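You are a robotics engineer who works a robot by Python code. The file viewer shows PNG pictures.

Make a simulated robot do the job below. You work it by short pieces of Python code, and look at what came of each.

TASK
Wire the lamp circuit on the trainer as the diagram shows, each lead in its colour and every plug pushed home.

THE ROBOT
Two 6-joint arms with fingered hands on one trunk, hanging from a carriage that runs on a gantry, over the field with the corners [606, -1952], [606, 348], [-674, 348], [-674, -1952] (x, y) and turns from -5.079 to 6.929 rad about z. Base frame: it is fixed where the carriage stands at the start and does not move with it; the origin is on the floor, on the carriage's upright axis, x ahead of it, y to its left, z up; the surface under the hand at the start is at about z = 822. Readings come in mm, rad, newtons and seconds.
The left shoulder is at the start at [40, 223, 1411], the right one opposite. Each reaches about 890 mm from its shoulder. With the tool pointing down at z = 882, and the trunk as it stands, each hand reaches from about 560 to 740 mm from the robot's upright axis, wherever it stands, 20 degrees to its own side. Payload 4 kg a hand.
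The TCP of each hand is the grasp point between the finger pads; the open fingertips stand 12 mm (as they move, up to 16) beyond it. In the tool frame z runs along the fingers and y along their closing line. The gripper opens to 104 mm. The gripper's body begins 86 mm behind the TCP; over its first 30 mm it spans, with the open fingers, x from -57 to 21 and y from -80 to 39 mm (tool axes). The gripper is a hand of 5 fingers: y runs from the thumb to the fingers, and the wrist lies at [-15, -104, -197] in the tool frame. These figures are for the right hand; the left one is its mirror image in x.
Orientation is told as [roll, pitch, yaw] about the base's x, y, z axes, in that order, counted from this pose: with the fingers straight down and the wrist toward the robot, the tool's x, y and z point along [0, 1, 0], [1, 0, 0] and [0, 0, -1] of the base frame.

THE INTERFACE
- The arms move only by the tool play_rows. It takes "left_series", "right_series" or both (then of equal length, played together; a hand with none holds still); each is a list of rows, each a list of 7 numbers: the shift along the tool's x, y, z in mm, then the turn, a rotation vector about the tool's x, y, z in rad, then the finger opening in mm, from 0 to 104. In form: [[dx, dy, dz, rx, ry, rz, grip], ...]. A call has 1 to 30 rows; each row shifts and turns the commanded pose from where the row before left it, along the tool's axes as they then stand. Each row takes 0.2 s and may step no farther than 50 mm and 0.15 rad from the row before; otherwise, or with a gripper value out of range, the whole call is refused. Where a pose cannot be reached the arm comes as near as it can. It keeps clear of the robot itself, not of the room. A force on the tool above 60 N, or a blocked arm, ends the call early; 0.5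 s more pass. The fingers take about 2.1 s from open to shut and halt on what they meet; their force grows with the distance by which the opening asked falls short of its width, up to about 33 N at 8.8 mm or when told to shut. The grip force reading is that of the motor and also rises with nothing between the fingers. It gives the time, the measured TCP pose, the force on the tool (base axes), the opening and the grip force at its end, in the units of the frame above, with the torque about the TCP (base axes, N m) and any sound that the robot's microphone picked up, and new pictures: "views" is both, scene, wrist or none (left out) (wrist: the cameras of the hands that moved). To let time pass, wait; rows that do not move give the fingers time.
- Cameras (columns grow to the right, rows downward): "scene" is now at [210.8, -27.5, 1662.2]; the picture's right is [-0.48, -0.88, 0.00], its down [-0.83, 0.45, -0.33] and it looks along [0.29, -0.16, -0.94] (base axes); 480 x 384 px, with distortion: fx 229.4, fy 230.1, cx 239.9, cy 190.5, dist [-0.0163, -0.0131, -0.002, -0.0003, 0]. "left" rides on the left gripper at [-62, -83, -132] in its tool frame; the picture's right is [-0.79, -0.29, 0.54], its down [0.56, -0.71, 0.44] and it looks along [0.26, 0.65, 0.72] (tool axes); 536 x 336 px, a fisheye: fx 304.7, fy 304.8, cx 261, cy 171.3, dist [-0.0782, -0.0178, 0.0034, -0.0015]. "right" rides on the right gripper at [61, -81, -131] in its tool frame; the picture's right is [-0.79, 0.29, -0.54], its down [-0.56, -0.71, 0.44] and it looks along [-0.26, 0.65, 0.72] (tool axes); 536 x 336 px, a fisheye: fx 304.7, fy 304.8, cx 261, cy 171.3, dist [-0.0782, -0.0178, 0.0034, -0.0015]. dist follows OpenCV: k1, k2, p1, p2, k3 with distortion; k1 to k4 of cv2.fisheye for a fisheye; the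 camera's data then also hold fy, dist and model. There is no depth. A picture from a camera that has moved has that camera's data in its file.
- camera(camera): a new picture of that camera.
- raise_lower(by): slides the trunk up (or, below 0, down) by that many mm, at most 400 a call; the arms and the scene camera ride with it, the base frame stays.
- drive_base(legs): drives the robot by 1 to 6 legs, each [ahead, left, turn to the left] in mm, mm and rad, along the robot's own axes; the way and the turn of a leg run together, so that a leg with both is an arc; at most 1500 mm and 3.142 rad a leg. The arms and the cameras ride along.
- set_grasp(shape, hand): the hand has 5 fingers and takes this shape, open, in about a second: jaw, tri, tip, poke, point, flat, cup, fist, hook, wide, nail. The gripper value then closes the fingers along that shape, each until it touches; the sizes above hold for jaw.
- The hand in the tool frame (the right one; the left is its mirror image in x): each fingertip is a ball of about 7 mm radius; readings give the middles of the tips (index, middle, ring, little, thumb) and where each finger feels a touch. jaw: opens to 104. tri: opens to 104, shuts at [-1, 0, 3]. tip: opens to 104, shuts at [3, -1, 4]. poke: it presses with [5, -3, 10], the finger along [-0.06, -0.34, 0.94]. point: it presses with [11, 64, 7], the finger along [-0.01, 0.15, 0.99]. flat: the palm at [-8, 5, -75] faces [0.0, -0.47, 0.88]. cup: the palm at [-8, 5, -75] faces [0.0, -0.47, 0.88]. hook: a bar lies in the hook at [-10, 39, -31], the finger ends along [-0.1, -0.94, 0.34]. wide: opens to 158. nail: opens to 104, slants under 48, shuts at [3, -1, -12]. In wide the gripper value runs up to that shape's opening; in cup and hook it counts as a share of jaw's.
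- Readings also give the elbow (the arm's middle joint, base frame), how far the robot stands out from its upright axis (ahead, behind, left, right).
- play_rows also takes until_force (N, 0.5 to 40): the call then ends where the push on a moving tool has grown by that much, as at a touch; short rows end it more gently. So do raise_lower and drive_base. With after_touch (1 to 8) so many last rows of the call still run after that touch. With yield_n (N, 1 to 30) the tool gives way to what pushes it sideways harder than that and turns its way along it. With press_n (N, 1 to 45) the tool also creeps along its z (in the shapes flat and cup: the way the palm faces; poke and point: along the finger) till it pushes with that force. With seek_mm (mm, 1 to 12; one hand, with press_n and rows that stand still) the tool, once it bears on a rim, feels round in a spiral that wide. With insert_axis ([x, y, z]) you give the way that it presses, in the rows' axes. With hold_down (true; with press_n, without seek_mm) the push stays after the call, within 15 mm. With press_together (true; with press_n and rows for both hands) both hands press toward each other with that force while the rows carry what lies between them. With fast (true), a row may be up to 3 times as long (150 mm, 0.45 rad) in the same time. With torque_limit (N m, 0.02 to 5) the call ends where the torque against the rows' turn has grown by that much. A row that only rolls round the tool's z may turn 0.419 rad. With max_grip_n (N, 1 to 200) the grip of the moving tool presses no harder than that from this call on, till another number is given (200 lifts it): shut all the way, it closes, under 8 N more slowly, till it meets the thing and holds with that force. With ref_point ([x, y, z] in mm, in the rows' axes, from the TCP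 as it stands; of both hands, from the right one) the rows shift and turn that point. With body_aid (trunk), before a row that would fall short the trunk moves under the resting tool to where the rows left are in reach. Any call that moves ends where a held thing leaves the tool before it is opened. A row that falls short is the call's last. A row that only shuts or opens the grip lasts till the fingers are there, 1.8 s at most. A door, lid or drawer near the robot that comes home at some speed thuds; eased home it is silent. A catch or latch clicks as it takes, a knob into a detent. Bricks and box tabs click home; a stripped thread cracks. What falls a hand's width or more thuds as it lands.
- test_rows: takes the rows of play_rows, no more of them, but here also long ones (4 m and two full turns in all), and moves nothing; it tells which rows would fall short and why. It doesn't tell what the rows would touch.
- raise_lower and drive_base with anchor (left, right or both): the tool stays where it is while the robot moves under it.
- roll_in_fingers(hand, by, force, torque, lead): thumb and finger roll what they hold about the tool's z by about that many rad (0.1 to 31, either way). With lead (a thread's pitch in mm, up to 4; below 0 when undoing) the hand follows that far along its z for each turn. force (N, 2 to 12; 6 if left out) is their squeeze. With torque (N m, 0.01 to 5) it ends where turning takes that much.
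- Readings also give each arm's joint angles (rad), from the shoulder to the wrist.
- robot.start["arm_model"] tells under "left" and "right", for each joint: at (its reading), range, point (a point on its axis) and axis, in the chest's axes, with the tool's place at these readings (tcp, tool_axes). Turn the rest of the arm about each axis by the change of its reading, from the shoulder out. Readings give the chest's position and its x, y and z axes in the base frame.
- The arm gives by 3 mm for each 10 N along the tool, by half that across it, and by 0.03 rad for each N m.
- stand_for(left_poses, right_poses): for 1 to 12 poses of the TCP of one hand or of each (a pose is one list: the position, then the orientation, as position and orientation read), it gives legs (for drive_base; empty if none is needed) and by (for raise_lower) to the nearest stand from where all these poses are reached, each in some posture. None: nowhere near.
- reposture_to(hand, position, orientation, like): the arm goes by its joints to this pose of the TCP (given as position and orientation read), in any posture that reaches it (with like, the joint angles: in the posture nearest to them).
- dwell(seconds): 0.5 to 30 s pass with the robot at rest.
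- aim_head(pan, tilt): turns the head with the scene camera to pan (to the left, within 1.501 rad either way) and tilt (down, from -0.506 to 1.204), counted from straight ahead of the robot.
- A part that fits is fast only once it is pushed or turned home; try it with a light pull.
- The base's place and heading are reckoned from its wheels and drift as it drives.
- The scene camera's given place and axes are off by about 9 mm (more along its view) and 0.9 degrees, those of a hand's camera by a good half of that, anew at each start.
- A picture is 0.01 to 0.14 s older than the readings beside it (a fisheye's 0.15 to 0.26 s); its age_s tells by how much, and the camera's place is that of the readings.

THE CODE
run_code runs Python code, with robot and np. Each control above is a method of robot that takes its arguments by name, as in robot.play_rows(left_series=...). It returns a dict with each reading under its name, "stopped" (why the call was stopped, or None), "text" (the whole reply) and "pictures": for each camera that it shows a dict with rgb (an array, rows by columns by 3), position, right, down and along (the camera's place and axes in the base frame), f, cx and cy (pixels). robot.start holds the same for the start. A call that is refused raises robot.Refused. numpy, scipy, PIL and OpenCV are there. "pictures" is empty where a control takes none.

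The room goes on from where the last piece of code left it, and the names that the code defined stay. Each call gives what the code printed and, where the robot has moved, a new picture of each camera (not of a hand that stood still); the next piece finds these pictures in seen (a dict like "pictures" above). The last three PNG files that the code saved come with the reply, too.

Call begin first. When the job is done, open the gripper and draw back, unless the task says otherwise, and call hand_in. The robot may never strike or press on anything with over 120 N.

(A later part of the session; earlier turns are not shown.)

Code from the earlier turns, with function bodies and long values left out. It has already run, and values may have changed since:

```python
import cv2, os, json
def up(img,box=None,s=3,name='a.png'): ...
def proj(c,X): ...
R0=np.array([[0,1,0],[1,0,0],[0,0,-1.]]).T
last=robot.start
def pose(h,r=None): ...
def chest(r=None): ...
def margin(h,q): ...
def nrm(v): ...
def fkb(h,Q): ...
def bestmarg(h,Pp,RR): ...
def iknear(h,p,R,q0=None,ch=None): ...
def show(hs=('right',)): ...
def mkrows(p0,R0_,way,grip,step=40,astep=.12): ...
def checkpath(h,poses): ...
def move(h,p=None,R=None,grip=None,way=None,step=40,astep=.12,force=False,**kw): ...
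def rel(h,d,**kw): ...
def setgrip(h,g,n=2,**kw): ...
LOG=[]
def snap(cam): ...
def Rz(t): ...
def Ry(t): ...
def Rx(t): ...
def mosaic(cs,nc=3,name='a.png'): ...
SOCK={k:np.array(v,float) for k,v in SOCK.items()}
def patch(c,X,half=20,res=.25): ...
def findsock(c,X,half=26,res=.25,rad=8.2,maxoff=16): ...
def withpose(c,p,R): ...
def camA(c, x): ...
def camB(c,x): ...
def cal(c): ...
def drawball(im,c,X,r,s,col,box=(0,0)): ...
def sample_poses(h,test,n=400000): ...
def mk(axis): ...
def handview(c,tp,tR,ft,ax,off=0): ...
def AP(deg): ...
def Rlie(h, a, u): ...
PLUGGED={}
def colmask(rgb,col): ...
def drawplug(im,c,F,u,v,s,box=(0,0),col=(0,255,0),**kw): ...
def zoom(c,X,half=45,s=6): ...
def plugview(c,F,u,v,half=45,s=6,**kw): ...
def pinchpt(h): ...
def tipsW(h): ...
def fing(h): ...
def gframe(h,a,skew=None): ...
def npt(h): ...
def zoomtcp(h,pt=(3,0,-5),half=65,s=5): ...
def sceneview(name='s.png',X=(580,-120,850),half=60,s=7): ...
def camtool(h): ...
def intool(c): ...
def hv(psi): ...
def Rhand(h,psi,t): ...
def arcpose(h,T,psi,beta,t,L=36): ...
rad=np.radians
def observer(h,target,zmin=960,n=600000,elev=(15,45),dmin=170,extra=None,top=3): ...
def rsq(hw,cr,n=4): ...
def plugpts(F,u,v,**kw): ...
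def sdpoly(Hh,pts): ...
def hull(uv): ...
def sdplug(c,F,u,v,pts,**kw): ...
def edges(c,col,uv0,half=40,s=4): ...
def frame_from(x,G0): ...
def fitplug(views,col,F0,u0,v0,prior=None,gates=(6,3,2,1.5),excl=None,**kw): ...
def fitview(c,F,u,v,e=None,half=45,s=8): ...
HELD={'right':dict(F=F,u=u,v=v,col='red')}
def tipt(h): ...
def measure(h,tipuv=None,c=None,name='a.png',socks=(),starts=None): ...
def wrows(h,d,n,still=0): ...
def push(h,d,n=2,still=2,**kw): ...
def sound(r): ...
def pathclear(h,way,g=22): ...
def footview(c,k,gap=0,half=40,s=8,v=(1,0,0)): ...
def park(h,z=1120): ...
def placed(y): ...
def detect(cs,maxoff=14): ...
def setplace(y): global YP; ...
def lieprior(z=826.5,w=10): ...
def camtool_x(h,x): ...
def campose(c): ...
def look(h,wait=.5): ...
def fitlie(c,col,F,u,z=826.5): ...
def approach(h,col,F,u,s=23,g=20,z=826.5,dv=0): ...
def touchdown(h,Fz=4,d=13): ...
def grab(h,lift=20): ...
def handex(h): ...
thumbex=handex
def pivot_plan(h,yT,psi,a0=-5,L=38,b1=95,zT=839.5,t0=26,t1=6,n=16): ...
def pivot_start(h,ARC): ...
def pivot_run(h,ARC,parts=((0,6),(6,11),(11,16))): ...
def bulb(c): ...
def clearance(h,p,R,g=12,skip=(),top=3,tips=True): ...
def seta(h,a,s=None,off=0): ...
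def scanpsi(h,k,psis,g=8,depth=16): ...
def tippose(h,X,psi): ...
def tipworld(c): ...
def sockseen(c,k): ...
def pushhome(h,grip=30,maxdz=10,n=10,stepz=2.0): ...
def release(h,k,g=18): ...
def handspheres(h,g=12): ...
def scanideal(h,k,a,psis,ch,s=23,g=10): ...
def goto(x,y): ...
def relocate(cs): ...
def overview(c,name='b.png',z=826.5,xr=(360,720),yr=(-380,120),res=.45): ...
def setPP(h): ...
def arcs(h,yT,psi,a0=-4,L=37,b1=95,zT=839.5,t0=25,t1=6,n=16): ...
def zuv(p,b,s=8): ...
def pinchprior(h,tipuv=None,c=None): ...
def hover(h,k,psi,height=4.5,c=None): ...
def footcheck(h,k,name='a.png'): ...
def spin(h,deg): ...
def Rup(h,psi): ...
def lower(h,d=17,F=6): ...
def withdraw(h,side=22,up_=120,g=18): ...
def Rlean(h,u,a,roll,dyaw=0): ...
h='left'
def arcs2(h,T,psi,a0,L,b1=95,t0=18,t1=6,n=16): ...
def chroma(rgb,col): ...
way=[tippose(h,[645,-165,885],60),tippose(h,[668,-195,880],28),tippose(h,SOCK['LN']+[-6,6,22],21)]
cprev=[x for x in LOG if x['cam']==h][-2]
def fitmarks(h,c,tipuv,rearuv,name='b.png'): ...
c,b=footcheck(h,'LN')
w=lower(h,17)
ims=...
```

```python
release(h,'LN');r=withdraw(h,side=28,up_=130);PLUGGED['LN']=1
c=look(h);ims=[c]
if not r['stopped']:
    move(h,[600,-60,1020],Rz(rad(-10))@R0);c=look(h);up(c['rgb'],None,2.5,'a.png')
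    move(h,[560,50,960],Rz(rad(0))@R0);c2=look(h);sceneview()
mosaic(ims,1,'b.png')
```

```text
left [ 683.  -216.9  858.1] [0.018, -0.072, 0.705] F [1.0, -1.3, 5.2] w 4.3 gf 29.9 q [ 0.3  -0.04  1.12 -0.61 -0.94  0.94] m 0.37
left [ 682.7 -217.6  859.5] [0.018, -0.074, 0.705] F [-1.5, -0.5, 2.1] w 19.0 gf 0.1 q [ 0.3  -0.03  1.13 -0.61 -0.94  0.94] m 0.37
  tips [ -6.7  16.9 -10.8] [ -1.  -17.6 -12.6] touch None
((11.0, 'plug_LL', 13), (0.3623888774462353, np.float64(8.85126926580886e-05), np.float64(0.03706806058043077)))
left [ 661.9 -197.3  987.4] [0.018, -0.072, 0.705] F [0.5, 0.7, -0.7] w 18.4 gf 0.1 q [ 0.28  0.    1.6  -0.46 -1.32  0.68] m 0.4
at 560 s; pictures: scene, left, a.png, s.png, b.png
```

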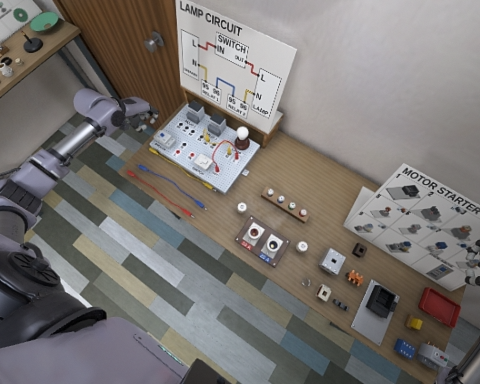

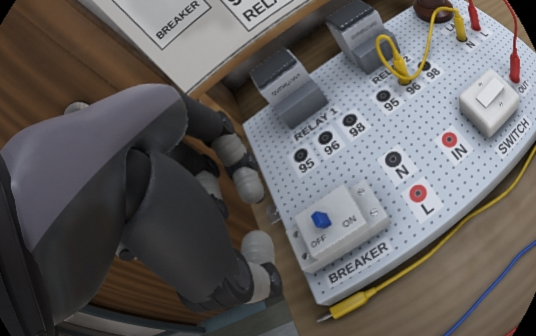

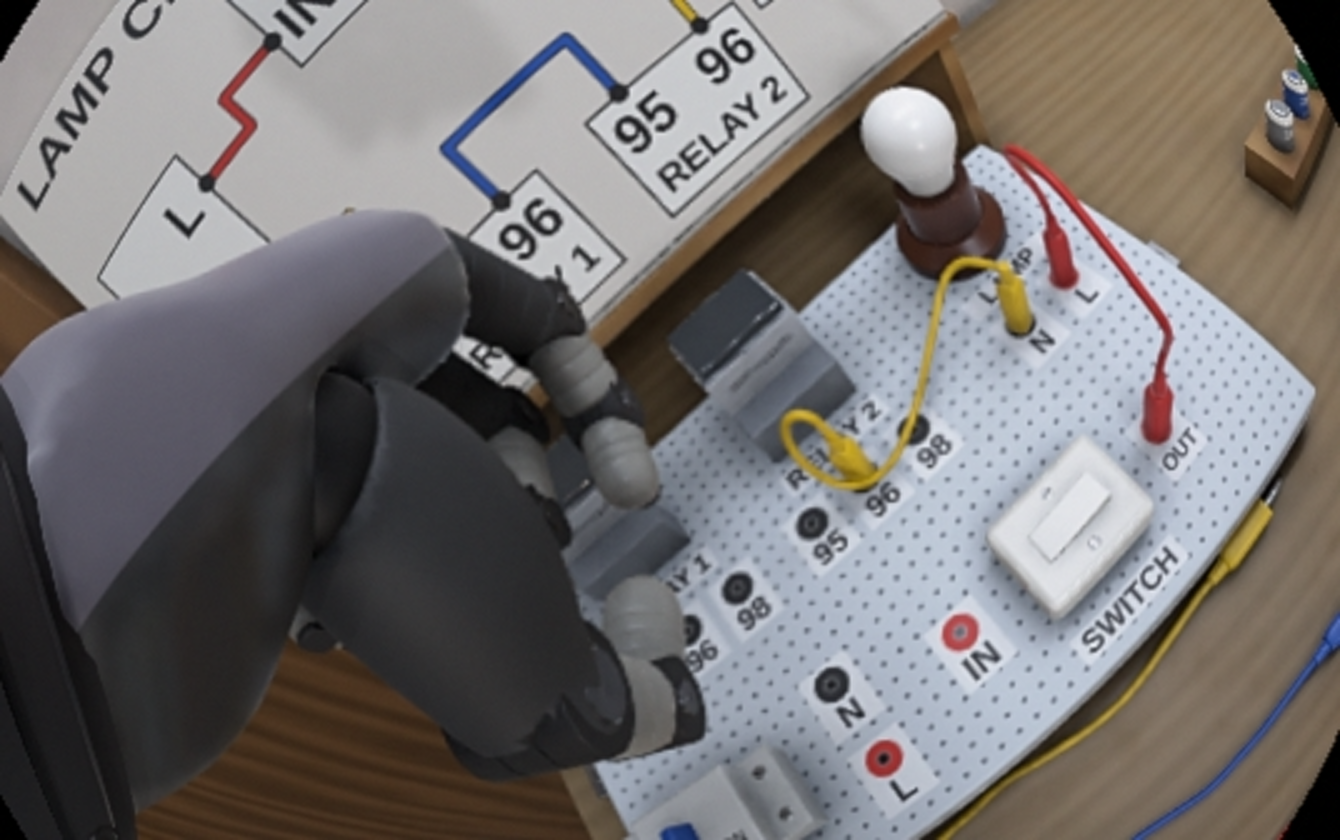

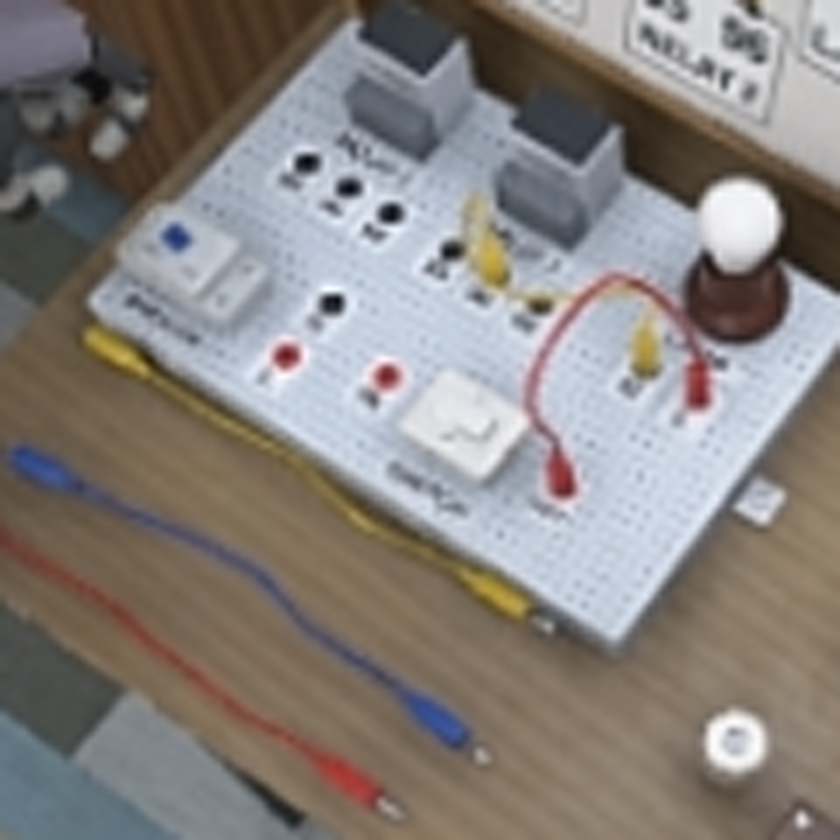

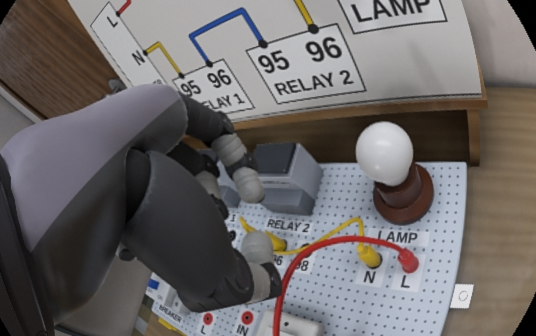

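```python
SKEW=(6,22,0)
move(h,[470,70,930],Rz(rad(0))@R0);c=look(h)
overview(c,xr=(360,560),yr=(-150,130),res=.3)
F,u,im=fitlie(c,'blue',[437,61,826.7],[-.15,1,0]);mosaic([im],1)
scanideal('left','R2_95',85,range(0,80,10),chest(),g=16)
```

```text
lying [440.75  57.62 826.78] [-0.12  0.99 -0.  ] 135 0.17
left R2_95 85 0 m 0.77 e 0 [(3.7, 'r2a', 3), (7.4, 'r2b', 7), (16.6, 'r1a', 78)]
left R2_95 85 10 m 0.73 e 0 [(9.1, 'r2a', 3), (15.2, 'r2b', 7), (18.2, 'plug_R2_96', 12)]
left R2_95 85 20 m 0.70 e 0 [(14.6, 'r2a', 3), (14.9, 'plug_R2_96', 13), (20.0, 'r1a', 74)]
left R2_95 85 30 m 0.66 e 0 [(10.9, 'plug_R2_96', 13), (19.1, 'r1b', 7), (19.1, 'r2a', 2)]
left R2_95 85 40 m 0.63 e 0 [(6.2, 'plug_R2_96', 14), (17.2, 'r1a', 6), (19.8, 'r1b', 7)]
left R2_95 85 50 m 0.61 e 0 [(1.1, 'plug_R2_96', 14), (17.6, 'r1a', 6), (23.7, 'r1b', 7)]
left R2_95 85 60 m 0.58 e 0 [(-4.2, 'plug_R2_96', 14), (20.7, 'r1a', 6), (28.6, 'r2a', 0)]
left R2_95 85 70 m 0.56 e 0 [(-8.3, 'plug_R2_96', 14), (25.8, 'r1a', 6), (31.2, 'r2a', 0)]
at 561 s; pictures: scene, left, b.png, a.png
```

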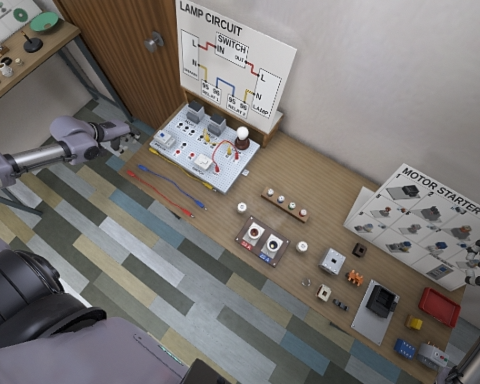

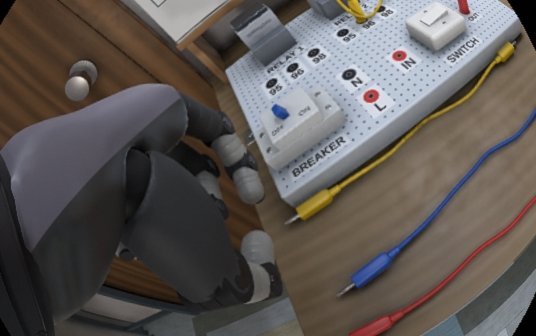

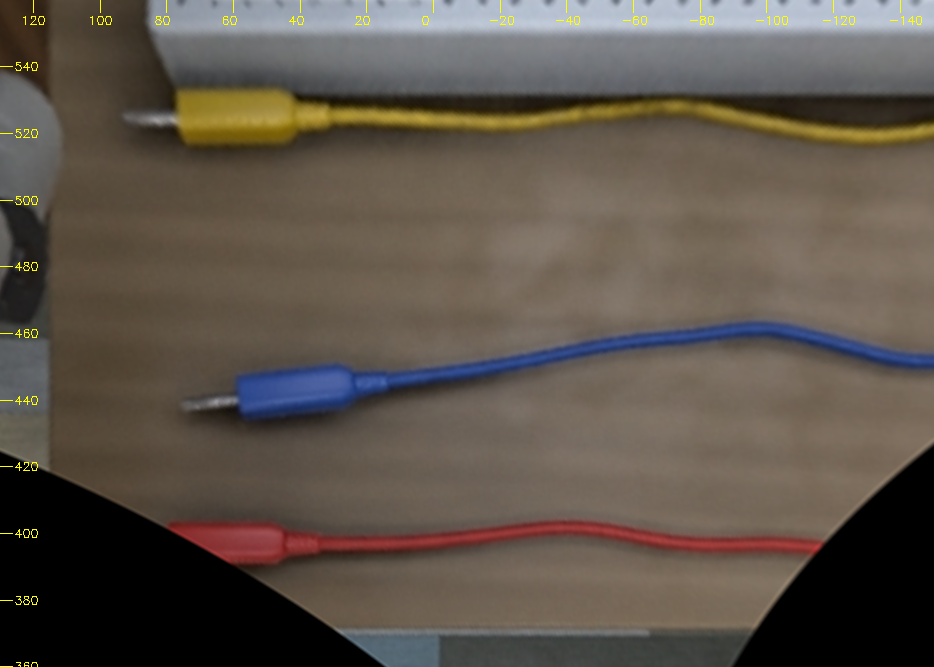

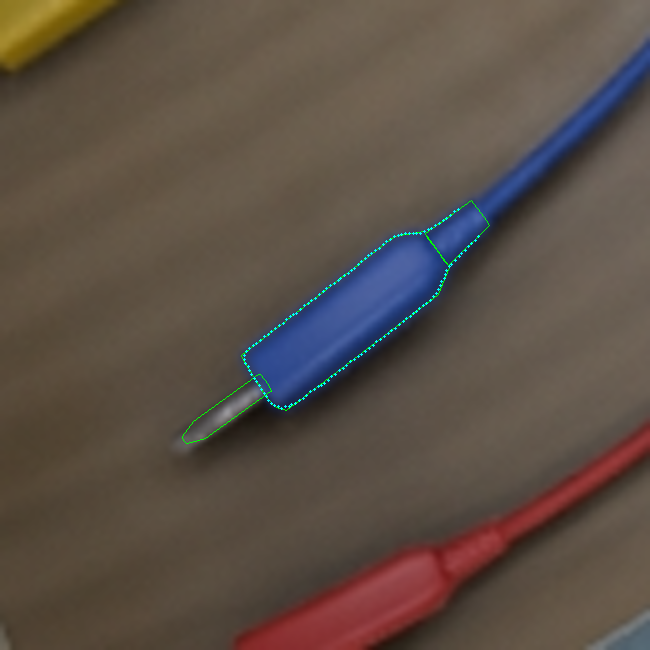

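```python
F,u,im=approach(h,'blue',F,u,s=22.5)
touchdown(h)
ims=[cv2.resize(im,(500,500))]+grab(h)
setgrip(h,0,5,max_grip_n=9);show([h]);fing(h)
mosaic(ims,3)
```

```text
clear at grasp [(38.6, 'board', 7), (65.2, 'brk', 7), (65.2, 'brk2', 7)]
lying [441.    57.43 826.81] [-0.12  0.99  0.  ] 163 0.34
corr [ -0.33  -0.73 -12.3 ]
STOPPED: stopped in row 10 (left hand): the force on the tool changed by as much as was asked; the commanded pose now lies on the row's line, as far along as the tool got
left [444.2  37.9 814.5] [0.002, 0.001, 0.386] F [-0.2, 0.4, 0.6] w 20.1 gf 0.2 q [-0.38  0.72  1.43  0.41 -0.49  0.54] m 0.77
[[461.23  38.   825.97]
 [428.67  29.94 827.21]]
  tips [ -6.3  15.8 -11.5] [ -1.5 -17.4 -12.7] touch [[-8.2, 15.3, -5.0], None, None, None, None]
left [444.9  38.  814.1] [0.002, -0.001, 0.386] F [-0.2, 0.9, 2.2] w 9.5 gf 4.7 q [-0.38  0.72  1.43  0.41 -0.49  0.54] m 0.78
  tips [ -6.9   9.  -13.2] [ -0.4 -12.9 -14.1] touch [[-6.2, 6.7, -10.2], None, None, None, [-2.0, -7.0, -13.0]]
left [443.7  36.4 833.1] [0.002, 0.002, 0.383] F [0.0, 0.1, 0.3] w 8.5 gf 4.6 q [-0.43  0.77  1.5   0.39 -0.51  0.62] m 0.73
  tips [ -6.7   8.8 -12.2] [ -0.4 -12.9 -14.1] touch [[-5.1, 4.3, -11.9], None, None, None, [-2.0, -7.1, -14.1]]
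left [443.5  36.6 833. ] [0.002, 0.002, 0.383] F [0.6, 0.0, -0.4] w 7.9 gf 8.9 q [-0.43  0.77  1.5   0.39 -0.51  0.62] m 0.73
  tips [ -6.7   8.8 -12.2] [ -0.4 -12.3 -13.9] touch [[-4.9, 5.5, -13.2], None, None, None, [-2.6, -6.4, -13.8]]
at 571 s; pictures: scene, left, a.png
```

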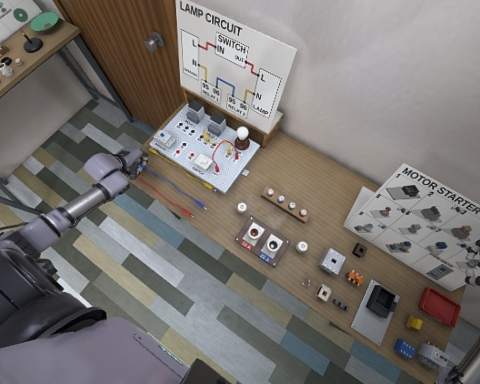

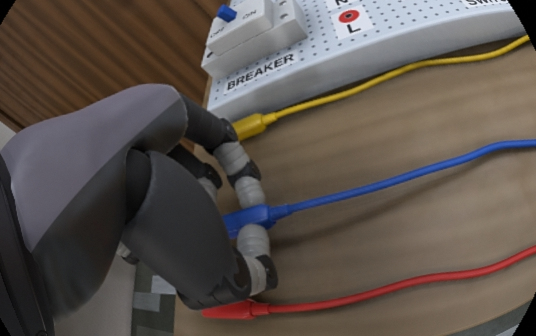

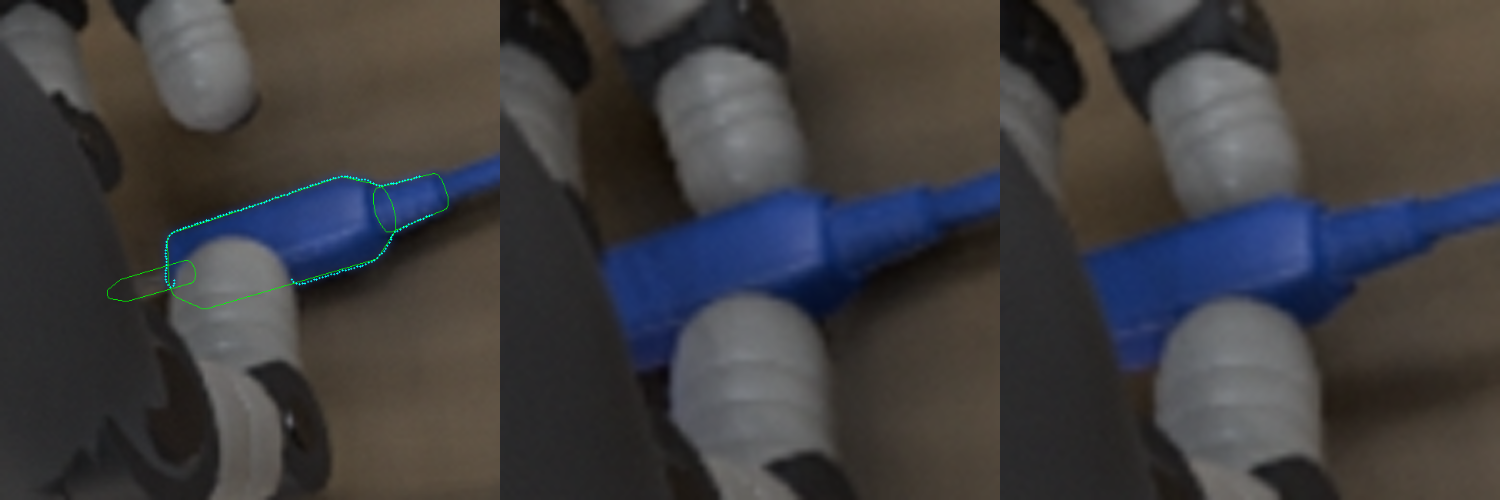

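```python
def arcclear(h,ARC):
    d={}
    for p,R in ARC:
        for cl in clearance(h,p,R,8,top=6): d[cl[1]]=min(d.get(cl[1],99),cl[0])
    print(sorted((v,k) for k,v in d.items())[:5],[(round(margin(h,q),2),round(e)) for q,e in [iknear(h,*ARC[i]) for i in (0,-1)]])
push(h,[0,0,35],n=5);setPP(h);SKEW=(6.3,21,0);HELD[h]=dict(col='blue',s=22.5);seta(h,0)
ARC=arcs(h,-58,rad(-78),a0=-4,L=38,b1=93);arcclear(h,ARC)
r=pivot_start(h,ARC)
ims=[zoomtcp(h,pt=(-3,0,-3),half=55,s=4)]
if not r['stopped']: ims+=pivot_run(h,ARC)
mosaic(ims,4);sceneview()
```

```text
PP [ -3.55  -1.75 -13.05]
[(1.3, 'board'), (18.9, 'brk'), (23.6, 'table'), (30.4, 'brk2'), (30.7, 'lever')] [(0.39, 0), (0.55, 0)]
((30.6, 'brk2', 82), (0.27564997522411905, np.float64(0.003341816770996858), np.float64(0.1178750678816749)))
left [490.4 -67.7 839.1] [-0.421, 0.124, -1.1] F [0.4, -0.2, 0.1] w 7.5 gf 8.4 q [ 0.54  0.56  0.62  1.03 -1.65 -1.47] m 0.36
  tips [ -6.7   8.8 -12.2] [ -0.4 -12.3 -13.9] touch [[-4.7, 4.2, -13.2], None, None, None, [-2.0, -7.0, -12.6]]
left [509.  -64.2 853.8] [-0.314, 0.09, -1.084] F [-0.4, 0.6, 0.1] w 7.7 gf 8.8 q [ 0.43  0.6   0.84  1.14 -1.61 -1.41] m 0.39
  tips [ -6.7   8.8 -12.2] [ -0.7 -13.1 -12.7] touch [[-4.4, 3.4, -10.9], None, None, None, [-1.0, -7.0, -11.3]]
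left [521.8 -60.9 861.8] [-0.208, 0.066, -1.073] F [-2.2, 0.4, 0.1] w 7.7 gf 8.6 q [ 0.35  0.64  0.99  1.21 -1.54 -1.39] m 0.46
  tips [ -6.7   8.8 -12.2] [ -0.7 -13.1 -12.7] touch [[-4.8, 4.2, -10.5], None, None, None, [-2.0, -6.6, -11.1]]
left [537.6 -56.9 863. ] [-0.098, 0.027, -1.074] F [-1.2, -0.9, -0.8] w 6.4 gf 8.7 q [ 0.31  0.66  1.05  1.26 -1.45 -1.43] m 0.56
  tips [ -6.7   8.8 -12.2] [ -0.4 -13.5 -12.8] touch [[-5.5, 4.1, -11.2], None, None, None, [-2.1, -7.9, -9.6]]
at 590 s; pictures: scene, left, a.png, s.png
```

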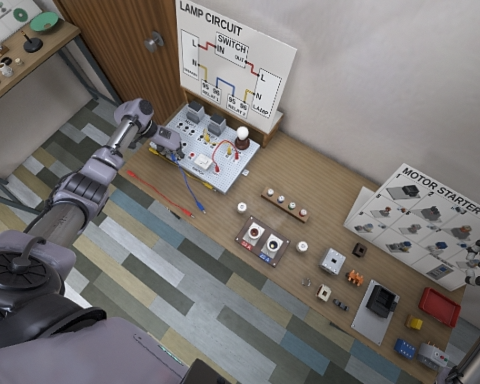

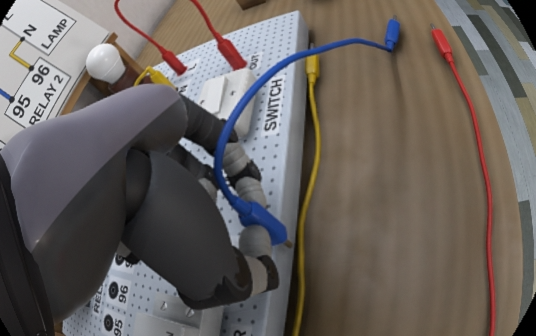

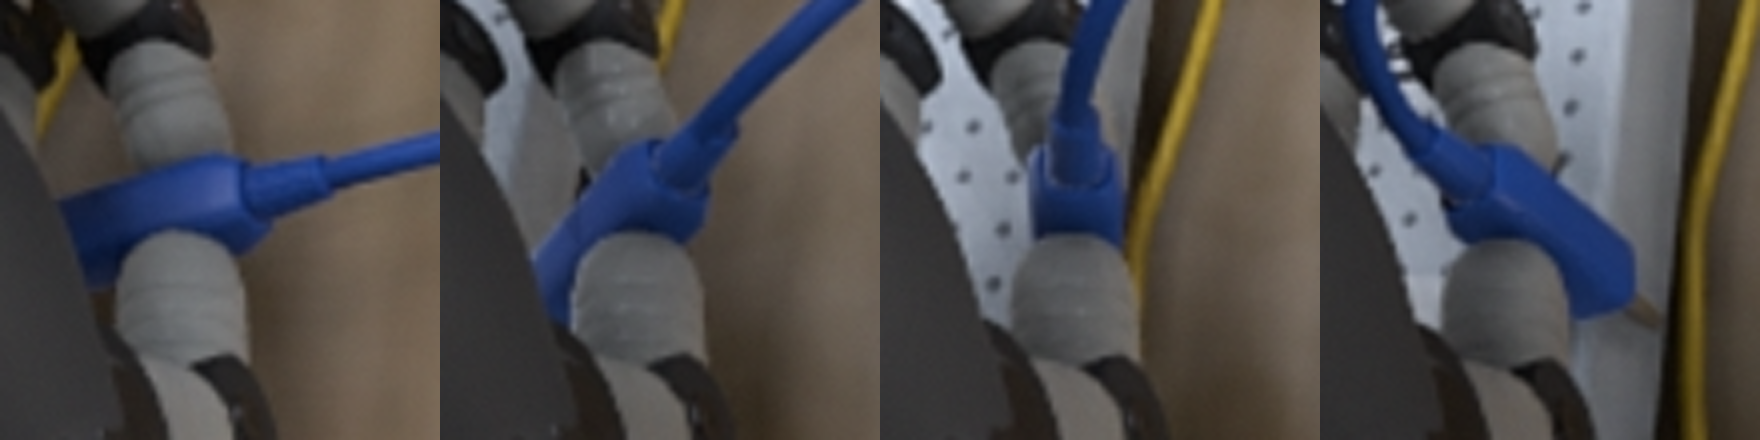

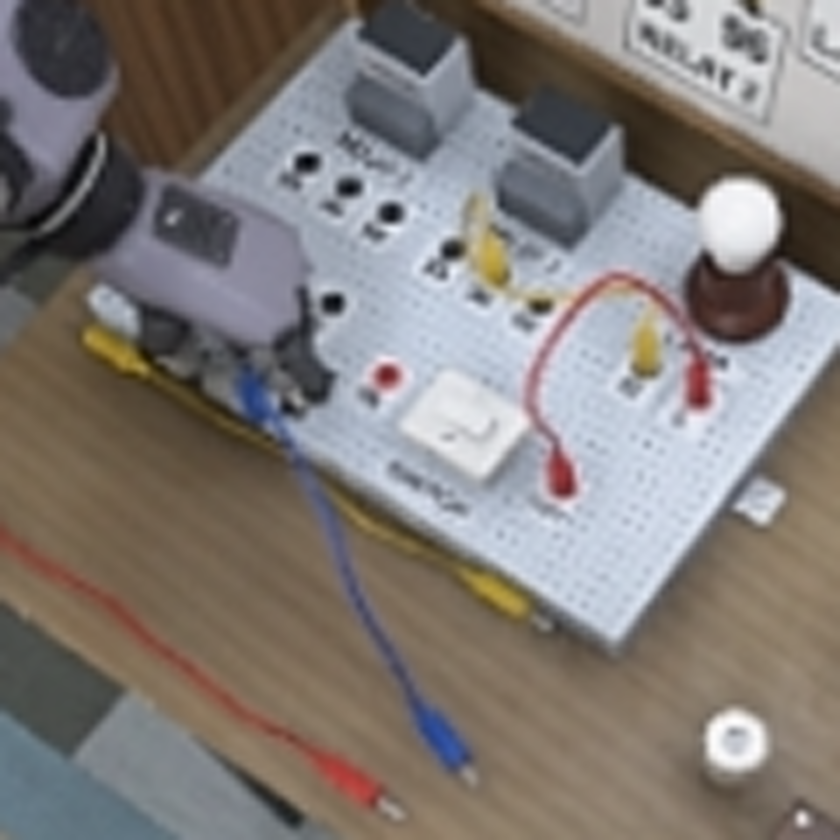

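```python
setgrip(h,0,4,max_grip_n=14);show([h]);fing(h)
push(h,[-4,0,4]);push(h,[0,0,26],n=4)
seta(h,84);c=measure(h,starts=[0,-8,8,-16],name='b.png')
way=[tippose(h,[505,-20,900],-60),tippose(h,[495,75,915],-40),tippose(h,[560,40,940],-20),tippose(h,[625,-25,925],5),tippose(h,[665,-55,895],20),tippose(h,SOCK['R2_95']+[-5,10,20],22)]
print(pathclear(h,way,8))
r=move(h,way=way,step=8,astep=.06);show([h]);fing(h)
c=measure(h,socks=['R2_95'],starts=[0,-8,8,-16]);sceneview()
```

```text
left [537.8 -57.1 863.1] [-0.097, 0.027, -1.075] F [0.5, -0.1, 0.0] w 6.7 gf 14.1 q [ 0.31  0.66  1.05  1.26 -1.45 -1.43] m 0.56
  tips [ -6.7   8.8 -12.2] [ -0.4 -13.5 -12.8] touch [[-4.2, 4.4, -9.4], None, None, None, [-2.9, -7.7, -10.0]]
fit n 98 / 113 u [ 0.12 -0.03  0.99] tip [ 0.19 -3.59 26.71] s -23.4 off -1.2 | world dir [-0.    0.06 -1.  ] tip [531.23 -55.05 866.77]
  box [221 182]
((30.8, 'r1b', 6), (0.5810548377709281, np.float64(0.0024600335013499194), np.float64(0.09614611399485301)))
left [677.4 -62.8 897.8] [-0.126, -0.031, 0.66] F [-0.6, -0.1, -0.8] w 6.6 gf 13.6 q [ 0.29  0.35  1.24  0.03 -0.92  0.69] m 0.75
  tips [ -6.7   8.8 -12.2] [ -1.1 -12.2 -13.2] touch [[-3.8, 3.8, -9.6], None, None, None, [-2.3, -7.3, -9.8]]
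fit n 114 / 117 u [ 0.13 -0.04  0.99] tip [ 0.51 -3.28 27.07] s -24.0 off -0.7 | world dir [-0.01 -0.   -1.  ] tip [676.35 -68.95 870.89]
   R2_95 False [-0.17 -2.46  0.  ] 0.79
  box [221 182]
at 610 s; pictures: scene, left, b.png, a.png, s.png
```

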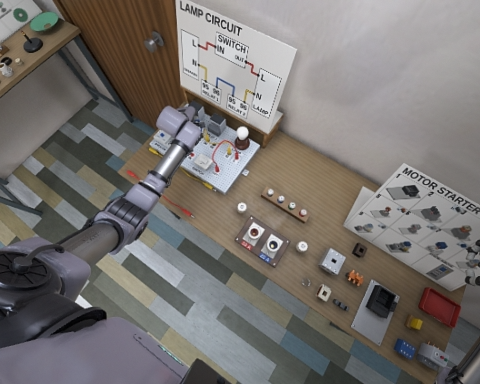

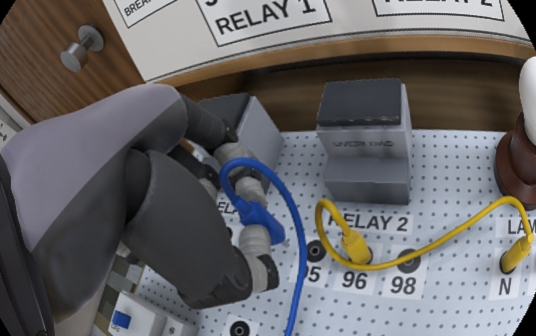

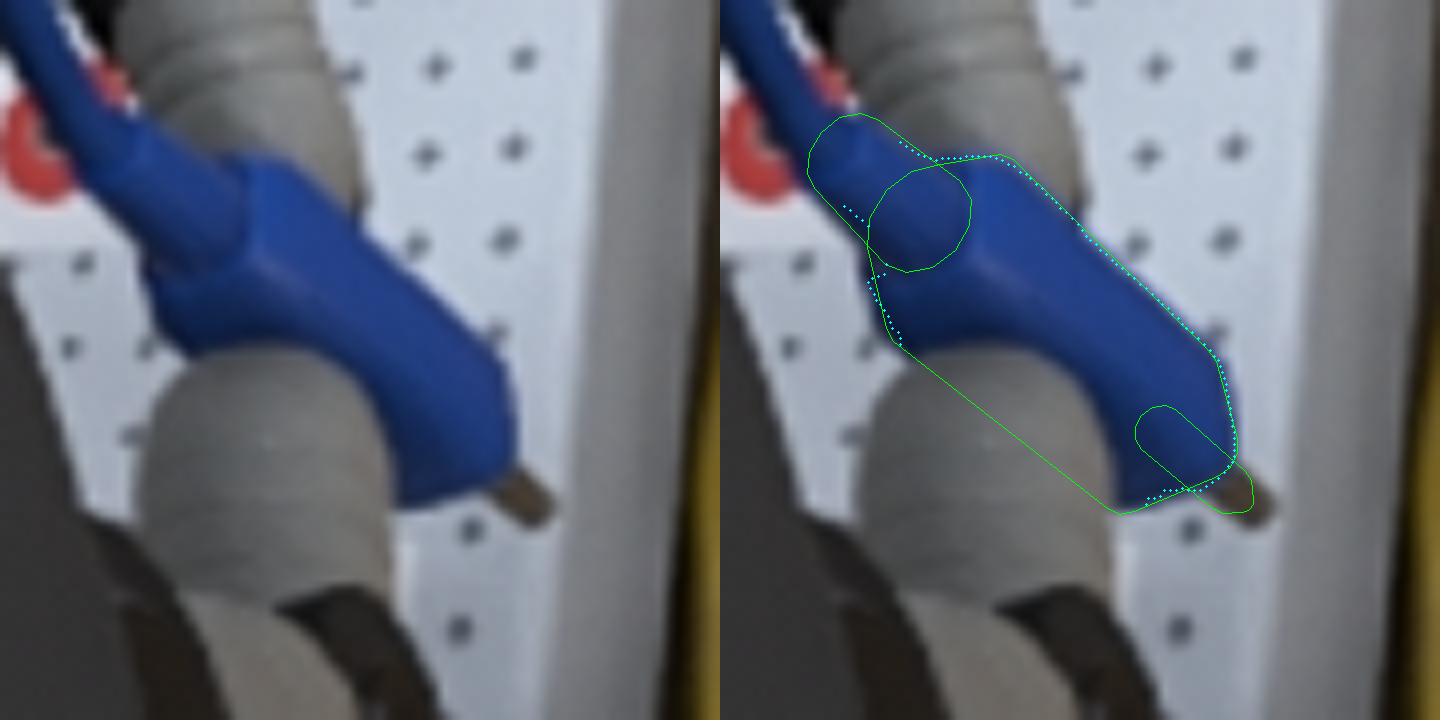

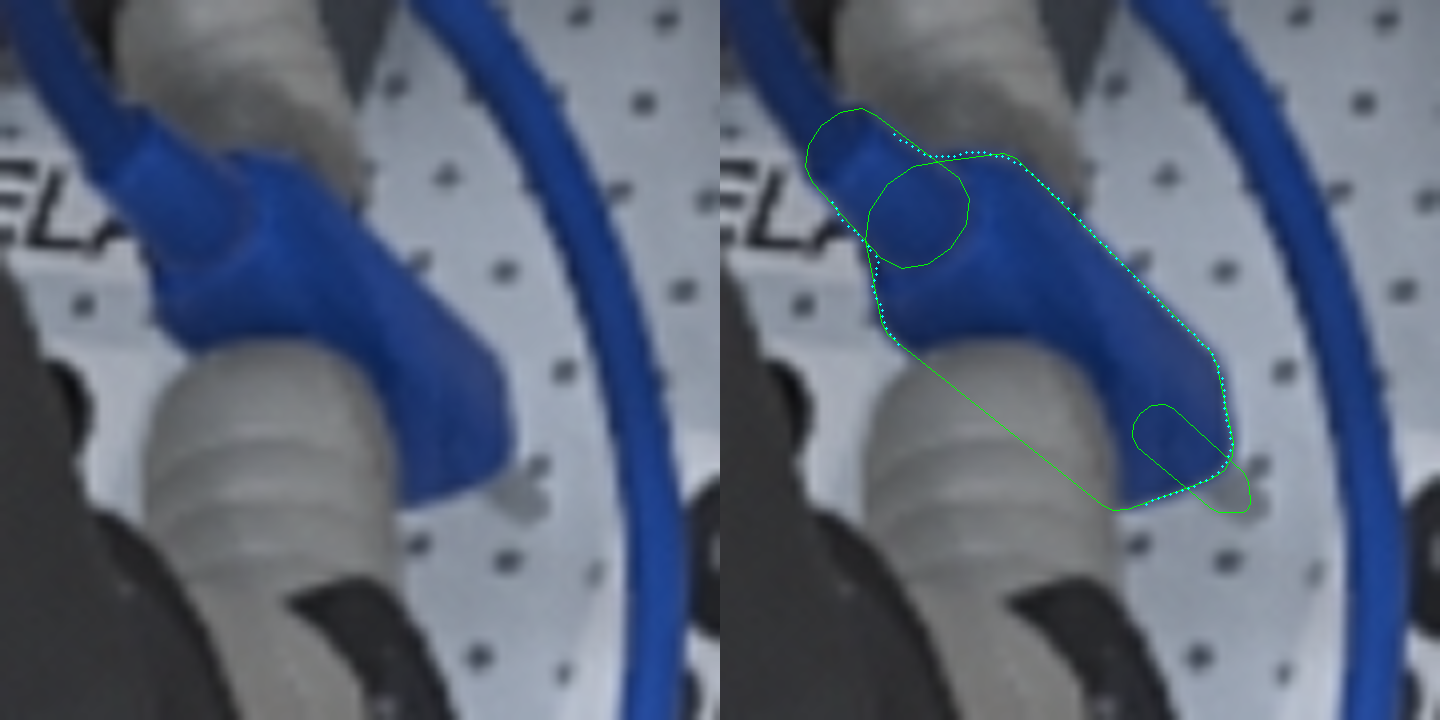

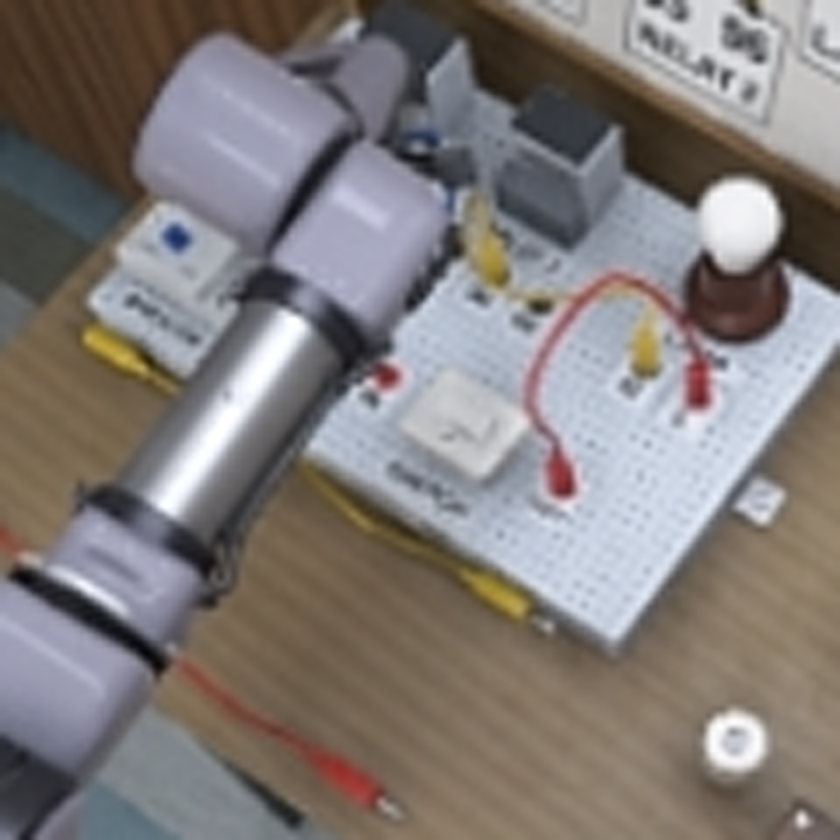

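```python
import inspect
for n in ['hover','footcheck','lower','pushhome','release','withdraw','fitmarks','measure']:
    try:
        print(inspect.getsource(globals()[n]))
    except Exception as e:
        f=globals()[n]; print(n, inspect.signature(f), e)
print(h, pose(h))
print(SOCK)
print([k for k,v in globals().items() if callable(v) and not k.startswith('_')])
```

```text
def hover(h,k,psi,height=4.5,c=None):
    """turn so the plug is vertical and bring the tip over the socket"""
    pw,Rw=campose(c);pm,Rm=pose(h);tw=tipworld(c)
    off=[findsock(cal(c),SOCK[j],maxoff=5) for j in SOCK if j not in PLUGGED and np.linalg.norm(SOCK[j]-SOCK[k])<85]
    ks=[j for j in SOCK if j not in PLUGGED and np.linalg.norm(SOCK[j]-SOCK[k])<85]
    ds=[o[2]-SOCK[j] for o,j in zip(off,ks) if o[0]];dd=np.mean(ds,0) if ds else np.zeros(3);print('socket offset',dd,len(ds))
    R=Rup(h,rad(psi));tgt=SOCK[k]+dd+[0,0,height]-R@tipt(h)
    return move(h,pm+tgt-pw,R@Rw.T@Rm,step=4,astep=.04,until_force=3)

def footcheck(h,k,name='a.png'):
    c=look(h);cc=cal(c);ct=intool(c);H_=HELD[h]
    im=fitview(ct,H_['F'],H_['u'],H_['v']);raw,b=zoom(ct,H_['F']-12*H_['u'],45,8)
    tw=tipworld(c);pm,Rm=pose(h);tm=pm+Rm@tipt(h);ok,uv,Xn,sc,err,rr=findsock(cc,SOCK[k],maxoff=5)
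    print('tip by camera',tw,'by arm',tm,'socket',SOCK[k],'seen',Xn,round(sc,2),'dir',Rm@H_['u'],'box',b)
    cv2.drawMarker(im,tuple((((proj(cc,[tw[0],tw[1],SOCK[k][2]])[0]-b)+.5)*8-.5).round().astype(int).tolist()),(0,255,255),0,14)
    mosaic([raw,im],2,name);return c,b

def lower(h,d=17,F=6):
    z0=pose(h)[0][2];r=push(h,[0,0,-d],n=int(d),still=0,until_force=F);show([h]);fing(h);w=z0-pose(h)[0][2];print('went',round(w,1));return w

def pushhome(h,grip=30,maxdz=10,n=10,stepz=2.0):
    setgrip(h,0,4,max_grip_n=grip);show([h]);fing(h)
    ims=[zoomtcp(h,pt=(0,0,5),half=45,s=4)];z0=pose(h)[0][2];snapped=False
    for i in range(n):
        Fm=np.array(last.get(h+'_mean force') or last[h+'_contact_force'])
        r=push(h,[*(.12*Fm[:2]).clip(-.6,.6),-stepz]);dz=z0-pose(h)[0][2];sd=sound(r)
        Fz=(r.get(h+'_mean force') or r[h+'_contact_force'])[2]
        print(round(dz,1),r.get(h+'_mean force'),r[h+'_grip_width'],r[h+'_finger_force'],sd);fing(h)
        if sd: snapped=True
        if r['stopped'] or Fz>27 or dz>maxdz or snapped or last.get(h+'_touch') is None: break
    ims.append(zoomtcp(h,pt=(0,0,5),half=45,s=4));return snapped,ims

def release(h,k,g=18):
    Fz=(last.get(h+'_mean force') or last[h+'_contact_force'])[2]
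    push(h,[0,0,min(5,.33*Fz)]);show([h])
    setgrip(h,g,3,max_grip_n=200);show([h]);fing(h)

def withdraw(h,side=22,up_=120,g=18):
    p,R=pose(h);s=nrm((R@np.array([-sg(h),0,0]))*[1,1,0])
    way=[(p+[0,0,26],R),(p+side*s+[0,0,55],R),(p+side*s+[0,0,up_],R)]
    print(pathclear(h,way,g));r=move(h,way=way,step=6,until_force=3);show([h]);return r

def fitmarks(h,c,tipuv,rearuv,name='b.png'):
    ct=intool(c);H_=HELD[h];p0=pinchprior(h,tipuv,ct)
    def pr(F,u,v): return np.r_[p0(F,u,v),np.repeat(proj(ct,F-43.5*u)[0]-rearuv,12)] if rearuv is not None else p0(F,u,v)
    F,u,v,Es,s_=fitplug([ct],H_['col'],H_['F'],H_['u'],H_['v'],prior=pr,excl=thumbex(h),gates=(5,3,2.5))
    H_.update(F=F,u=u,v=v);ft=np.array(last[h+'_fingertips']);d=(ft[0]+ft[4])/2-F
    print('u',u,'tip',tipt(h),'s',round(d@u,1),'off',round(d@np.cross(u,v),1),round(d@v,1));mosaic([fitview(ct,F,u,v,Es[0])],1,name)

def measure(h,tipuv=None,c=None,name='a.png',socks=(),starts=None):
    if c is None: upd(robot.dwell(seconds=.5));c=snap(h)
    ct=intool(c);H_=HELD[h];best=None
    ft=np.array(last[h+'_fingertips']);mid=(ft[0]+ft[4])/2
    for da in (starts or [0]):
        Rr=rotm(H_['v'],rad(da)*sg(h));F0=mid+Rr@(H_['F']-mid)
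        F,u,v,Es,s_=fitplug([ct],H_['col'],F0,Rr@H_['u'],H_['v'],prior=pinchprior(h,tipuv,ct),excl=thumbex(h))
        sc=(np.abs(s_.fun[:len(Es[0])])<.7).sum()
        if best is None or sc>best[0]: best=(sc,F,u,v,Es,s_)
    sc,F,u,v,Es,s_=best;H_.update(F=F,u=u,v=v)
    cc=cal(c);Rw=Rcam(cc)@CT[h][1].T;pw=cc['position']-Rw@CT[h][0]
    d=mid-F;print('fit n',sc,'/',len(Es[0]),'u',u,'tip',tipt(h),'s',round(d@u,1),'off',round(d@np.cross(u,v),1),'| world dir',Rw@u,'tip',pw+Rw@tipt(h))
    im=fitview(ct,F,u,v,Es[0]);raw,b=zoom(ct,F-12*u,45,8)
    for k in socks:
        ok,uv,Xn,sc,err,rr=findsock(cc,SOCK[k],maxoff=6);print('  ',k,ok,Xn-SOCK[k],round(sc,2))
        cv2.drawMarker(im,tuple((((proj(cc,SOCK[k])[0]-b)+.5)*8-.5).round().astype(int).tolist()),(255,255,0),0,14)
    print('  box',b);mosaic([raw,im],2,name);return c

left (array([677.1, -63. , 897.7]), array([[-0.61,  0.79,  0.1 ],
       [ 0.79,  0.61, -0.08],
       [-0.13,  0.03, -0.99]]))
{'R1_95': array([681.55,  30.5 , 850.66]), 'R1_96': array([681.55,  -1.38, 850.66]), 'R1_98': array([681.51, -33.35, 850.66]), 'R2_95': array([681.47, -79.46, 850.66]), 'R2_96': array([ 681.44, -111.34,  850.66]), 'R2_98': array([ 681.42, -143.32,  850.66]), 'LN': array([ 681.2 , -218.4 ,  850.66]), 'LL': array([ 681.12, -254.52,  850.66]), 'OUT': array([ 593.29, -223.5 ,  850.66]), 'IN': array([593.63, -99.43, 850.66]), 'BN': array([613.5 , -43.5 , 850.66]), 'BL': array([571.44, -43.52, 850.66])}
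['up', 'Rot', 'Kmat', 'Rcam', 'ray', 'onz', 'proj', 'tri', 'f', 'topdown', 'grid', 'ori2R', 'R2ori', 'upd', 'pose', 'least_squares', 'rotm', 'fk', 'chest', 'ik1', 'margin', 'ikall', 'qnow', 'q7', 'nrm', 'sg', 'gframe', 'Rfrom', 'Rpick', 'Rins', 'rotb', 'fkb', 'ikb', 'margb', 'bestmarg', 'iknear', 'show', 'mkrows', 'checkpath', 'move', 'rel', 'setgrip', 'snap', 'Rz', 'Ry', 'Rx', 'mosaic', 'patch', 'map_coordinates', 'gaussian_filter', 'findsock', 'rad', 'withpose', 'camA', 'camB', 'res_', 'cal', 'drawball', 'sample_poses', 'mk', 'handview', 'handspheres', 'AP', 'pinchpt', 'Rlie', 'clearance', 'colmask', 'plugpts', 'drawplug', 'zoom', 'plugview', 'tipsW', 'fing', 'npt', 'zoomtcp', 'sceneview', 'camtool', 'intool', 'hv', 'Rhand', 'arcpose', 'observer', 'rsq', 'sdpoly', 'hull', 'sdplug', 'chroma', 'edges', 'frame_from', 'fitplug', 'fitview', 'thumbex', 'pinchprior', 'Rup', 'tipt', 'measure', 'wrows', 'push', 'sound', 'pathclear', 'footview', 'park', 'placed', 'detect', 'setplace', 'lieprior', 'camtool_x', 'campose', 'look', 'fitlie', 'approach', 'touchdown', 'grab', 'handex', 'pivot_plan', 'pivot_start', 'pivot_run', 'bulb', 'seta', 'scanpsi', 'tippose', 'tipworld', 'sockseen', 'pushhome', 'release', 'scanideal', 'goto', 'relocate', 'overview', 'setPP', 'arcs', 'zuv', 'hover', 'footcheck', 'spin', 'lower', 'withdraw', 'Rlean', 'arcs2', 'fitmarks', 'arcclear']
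at 610 s; pictures: none, as the robot has not moved
```

```python
fitmarks(h,c,zuv((528,505),(221,182)),None)
r=hover(h,'R2_95',22,4.5,c); show([h])
c2,b=footcheck(h,'R2_95')
```

```text
u [ 0.11 -0.06  0.99] tip [ 0.01 -4.12 27.24] s -24.2 off -0.6 -0.2
socket offset [0. 0. 0.] 0
left [682.8 -74.3 883.1] [-0.114, -0.059, 0.652] F [0.0, 0.1, -0.4] w 6.2 gf 13.8 q [ 0.29  0.3   1.18 -0.05 -0.85  0.71] m 0.71
tip by camera [682.81 -78.65 855.23] by arm [682.7  -78.03 856.03] socket [681.47 -79.46 850.66] seen [682.19 -80.12 850.66] 0.72 dir [-0. -0. -1.] box [221 182]
at 612 s; pictures: scene, left, b.png, a.png
```

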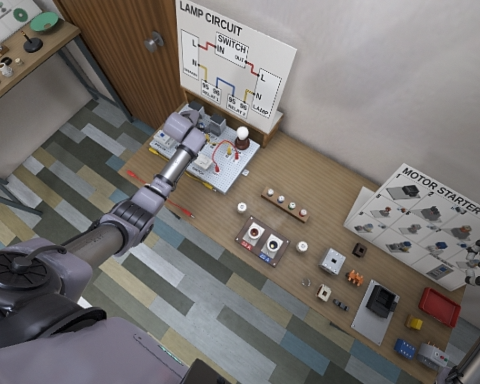

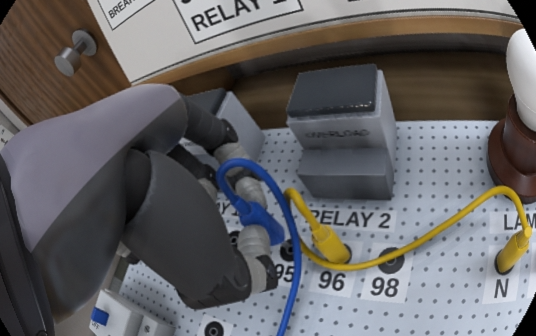

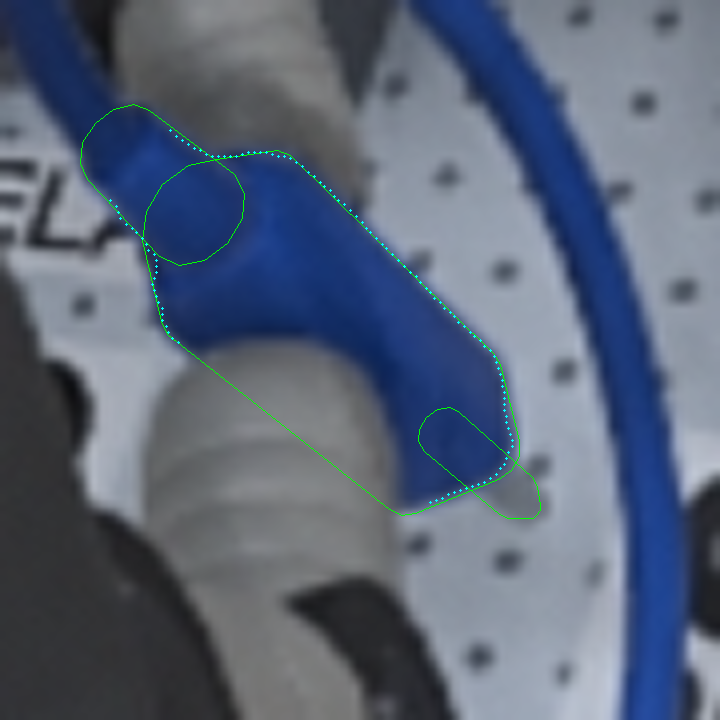

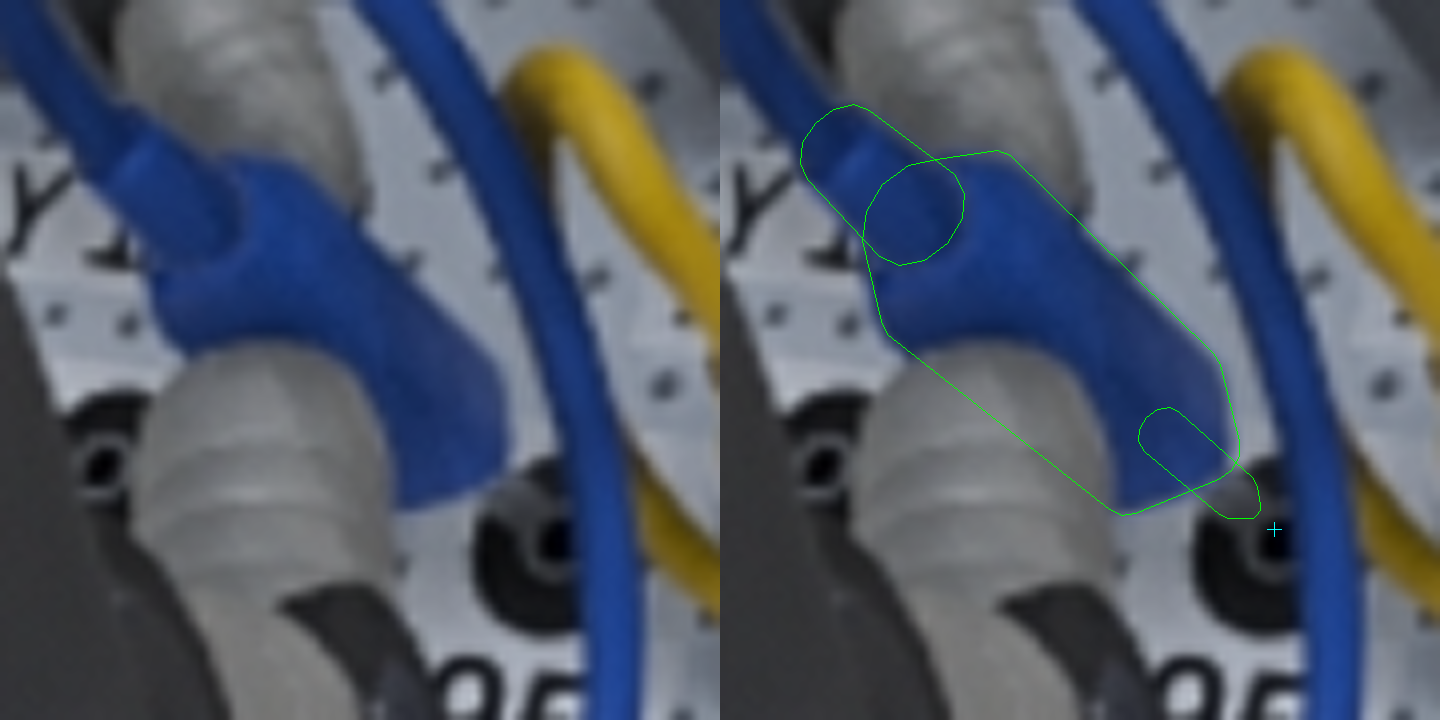

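```python
push(h,[-.6,-1.2,0],n=1,still=1)
c2,b=footcheck(h,'R2_95')
w=lower(h,17)
mosaic([zoomtcp(h,pt=(0,0,5),half=45,s=6)],1,'b.png')
```

```text
tip by camera [681.56 -78.64 854.24] by arm [680.9  -80.03 855.33] socket [681.47 -79.46 850.66] seen [681.67 -80.17 850.66] 0.73 dir [-0. -0. -1.] box [221 182]
left [680.3 -76.3 866.5] [-0.115, -0.061, 0.65] F [-0.8, 0.5, 4.1] w 7.1 gf 14.3 q [ 0.3   0.29  1.13 -0.07 -0.79  0.72] m 0.69
  tips [ -6.7   8.8 -12.2] [  0.4 -12.5 -14.3] touch [[-5.1, 4.0, -10.8], None, None, None, [-2.4, -7.3, -10.6]]
went 16.1
at 617 s; pictures: scene, left, a.png, b.png
```

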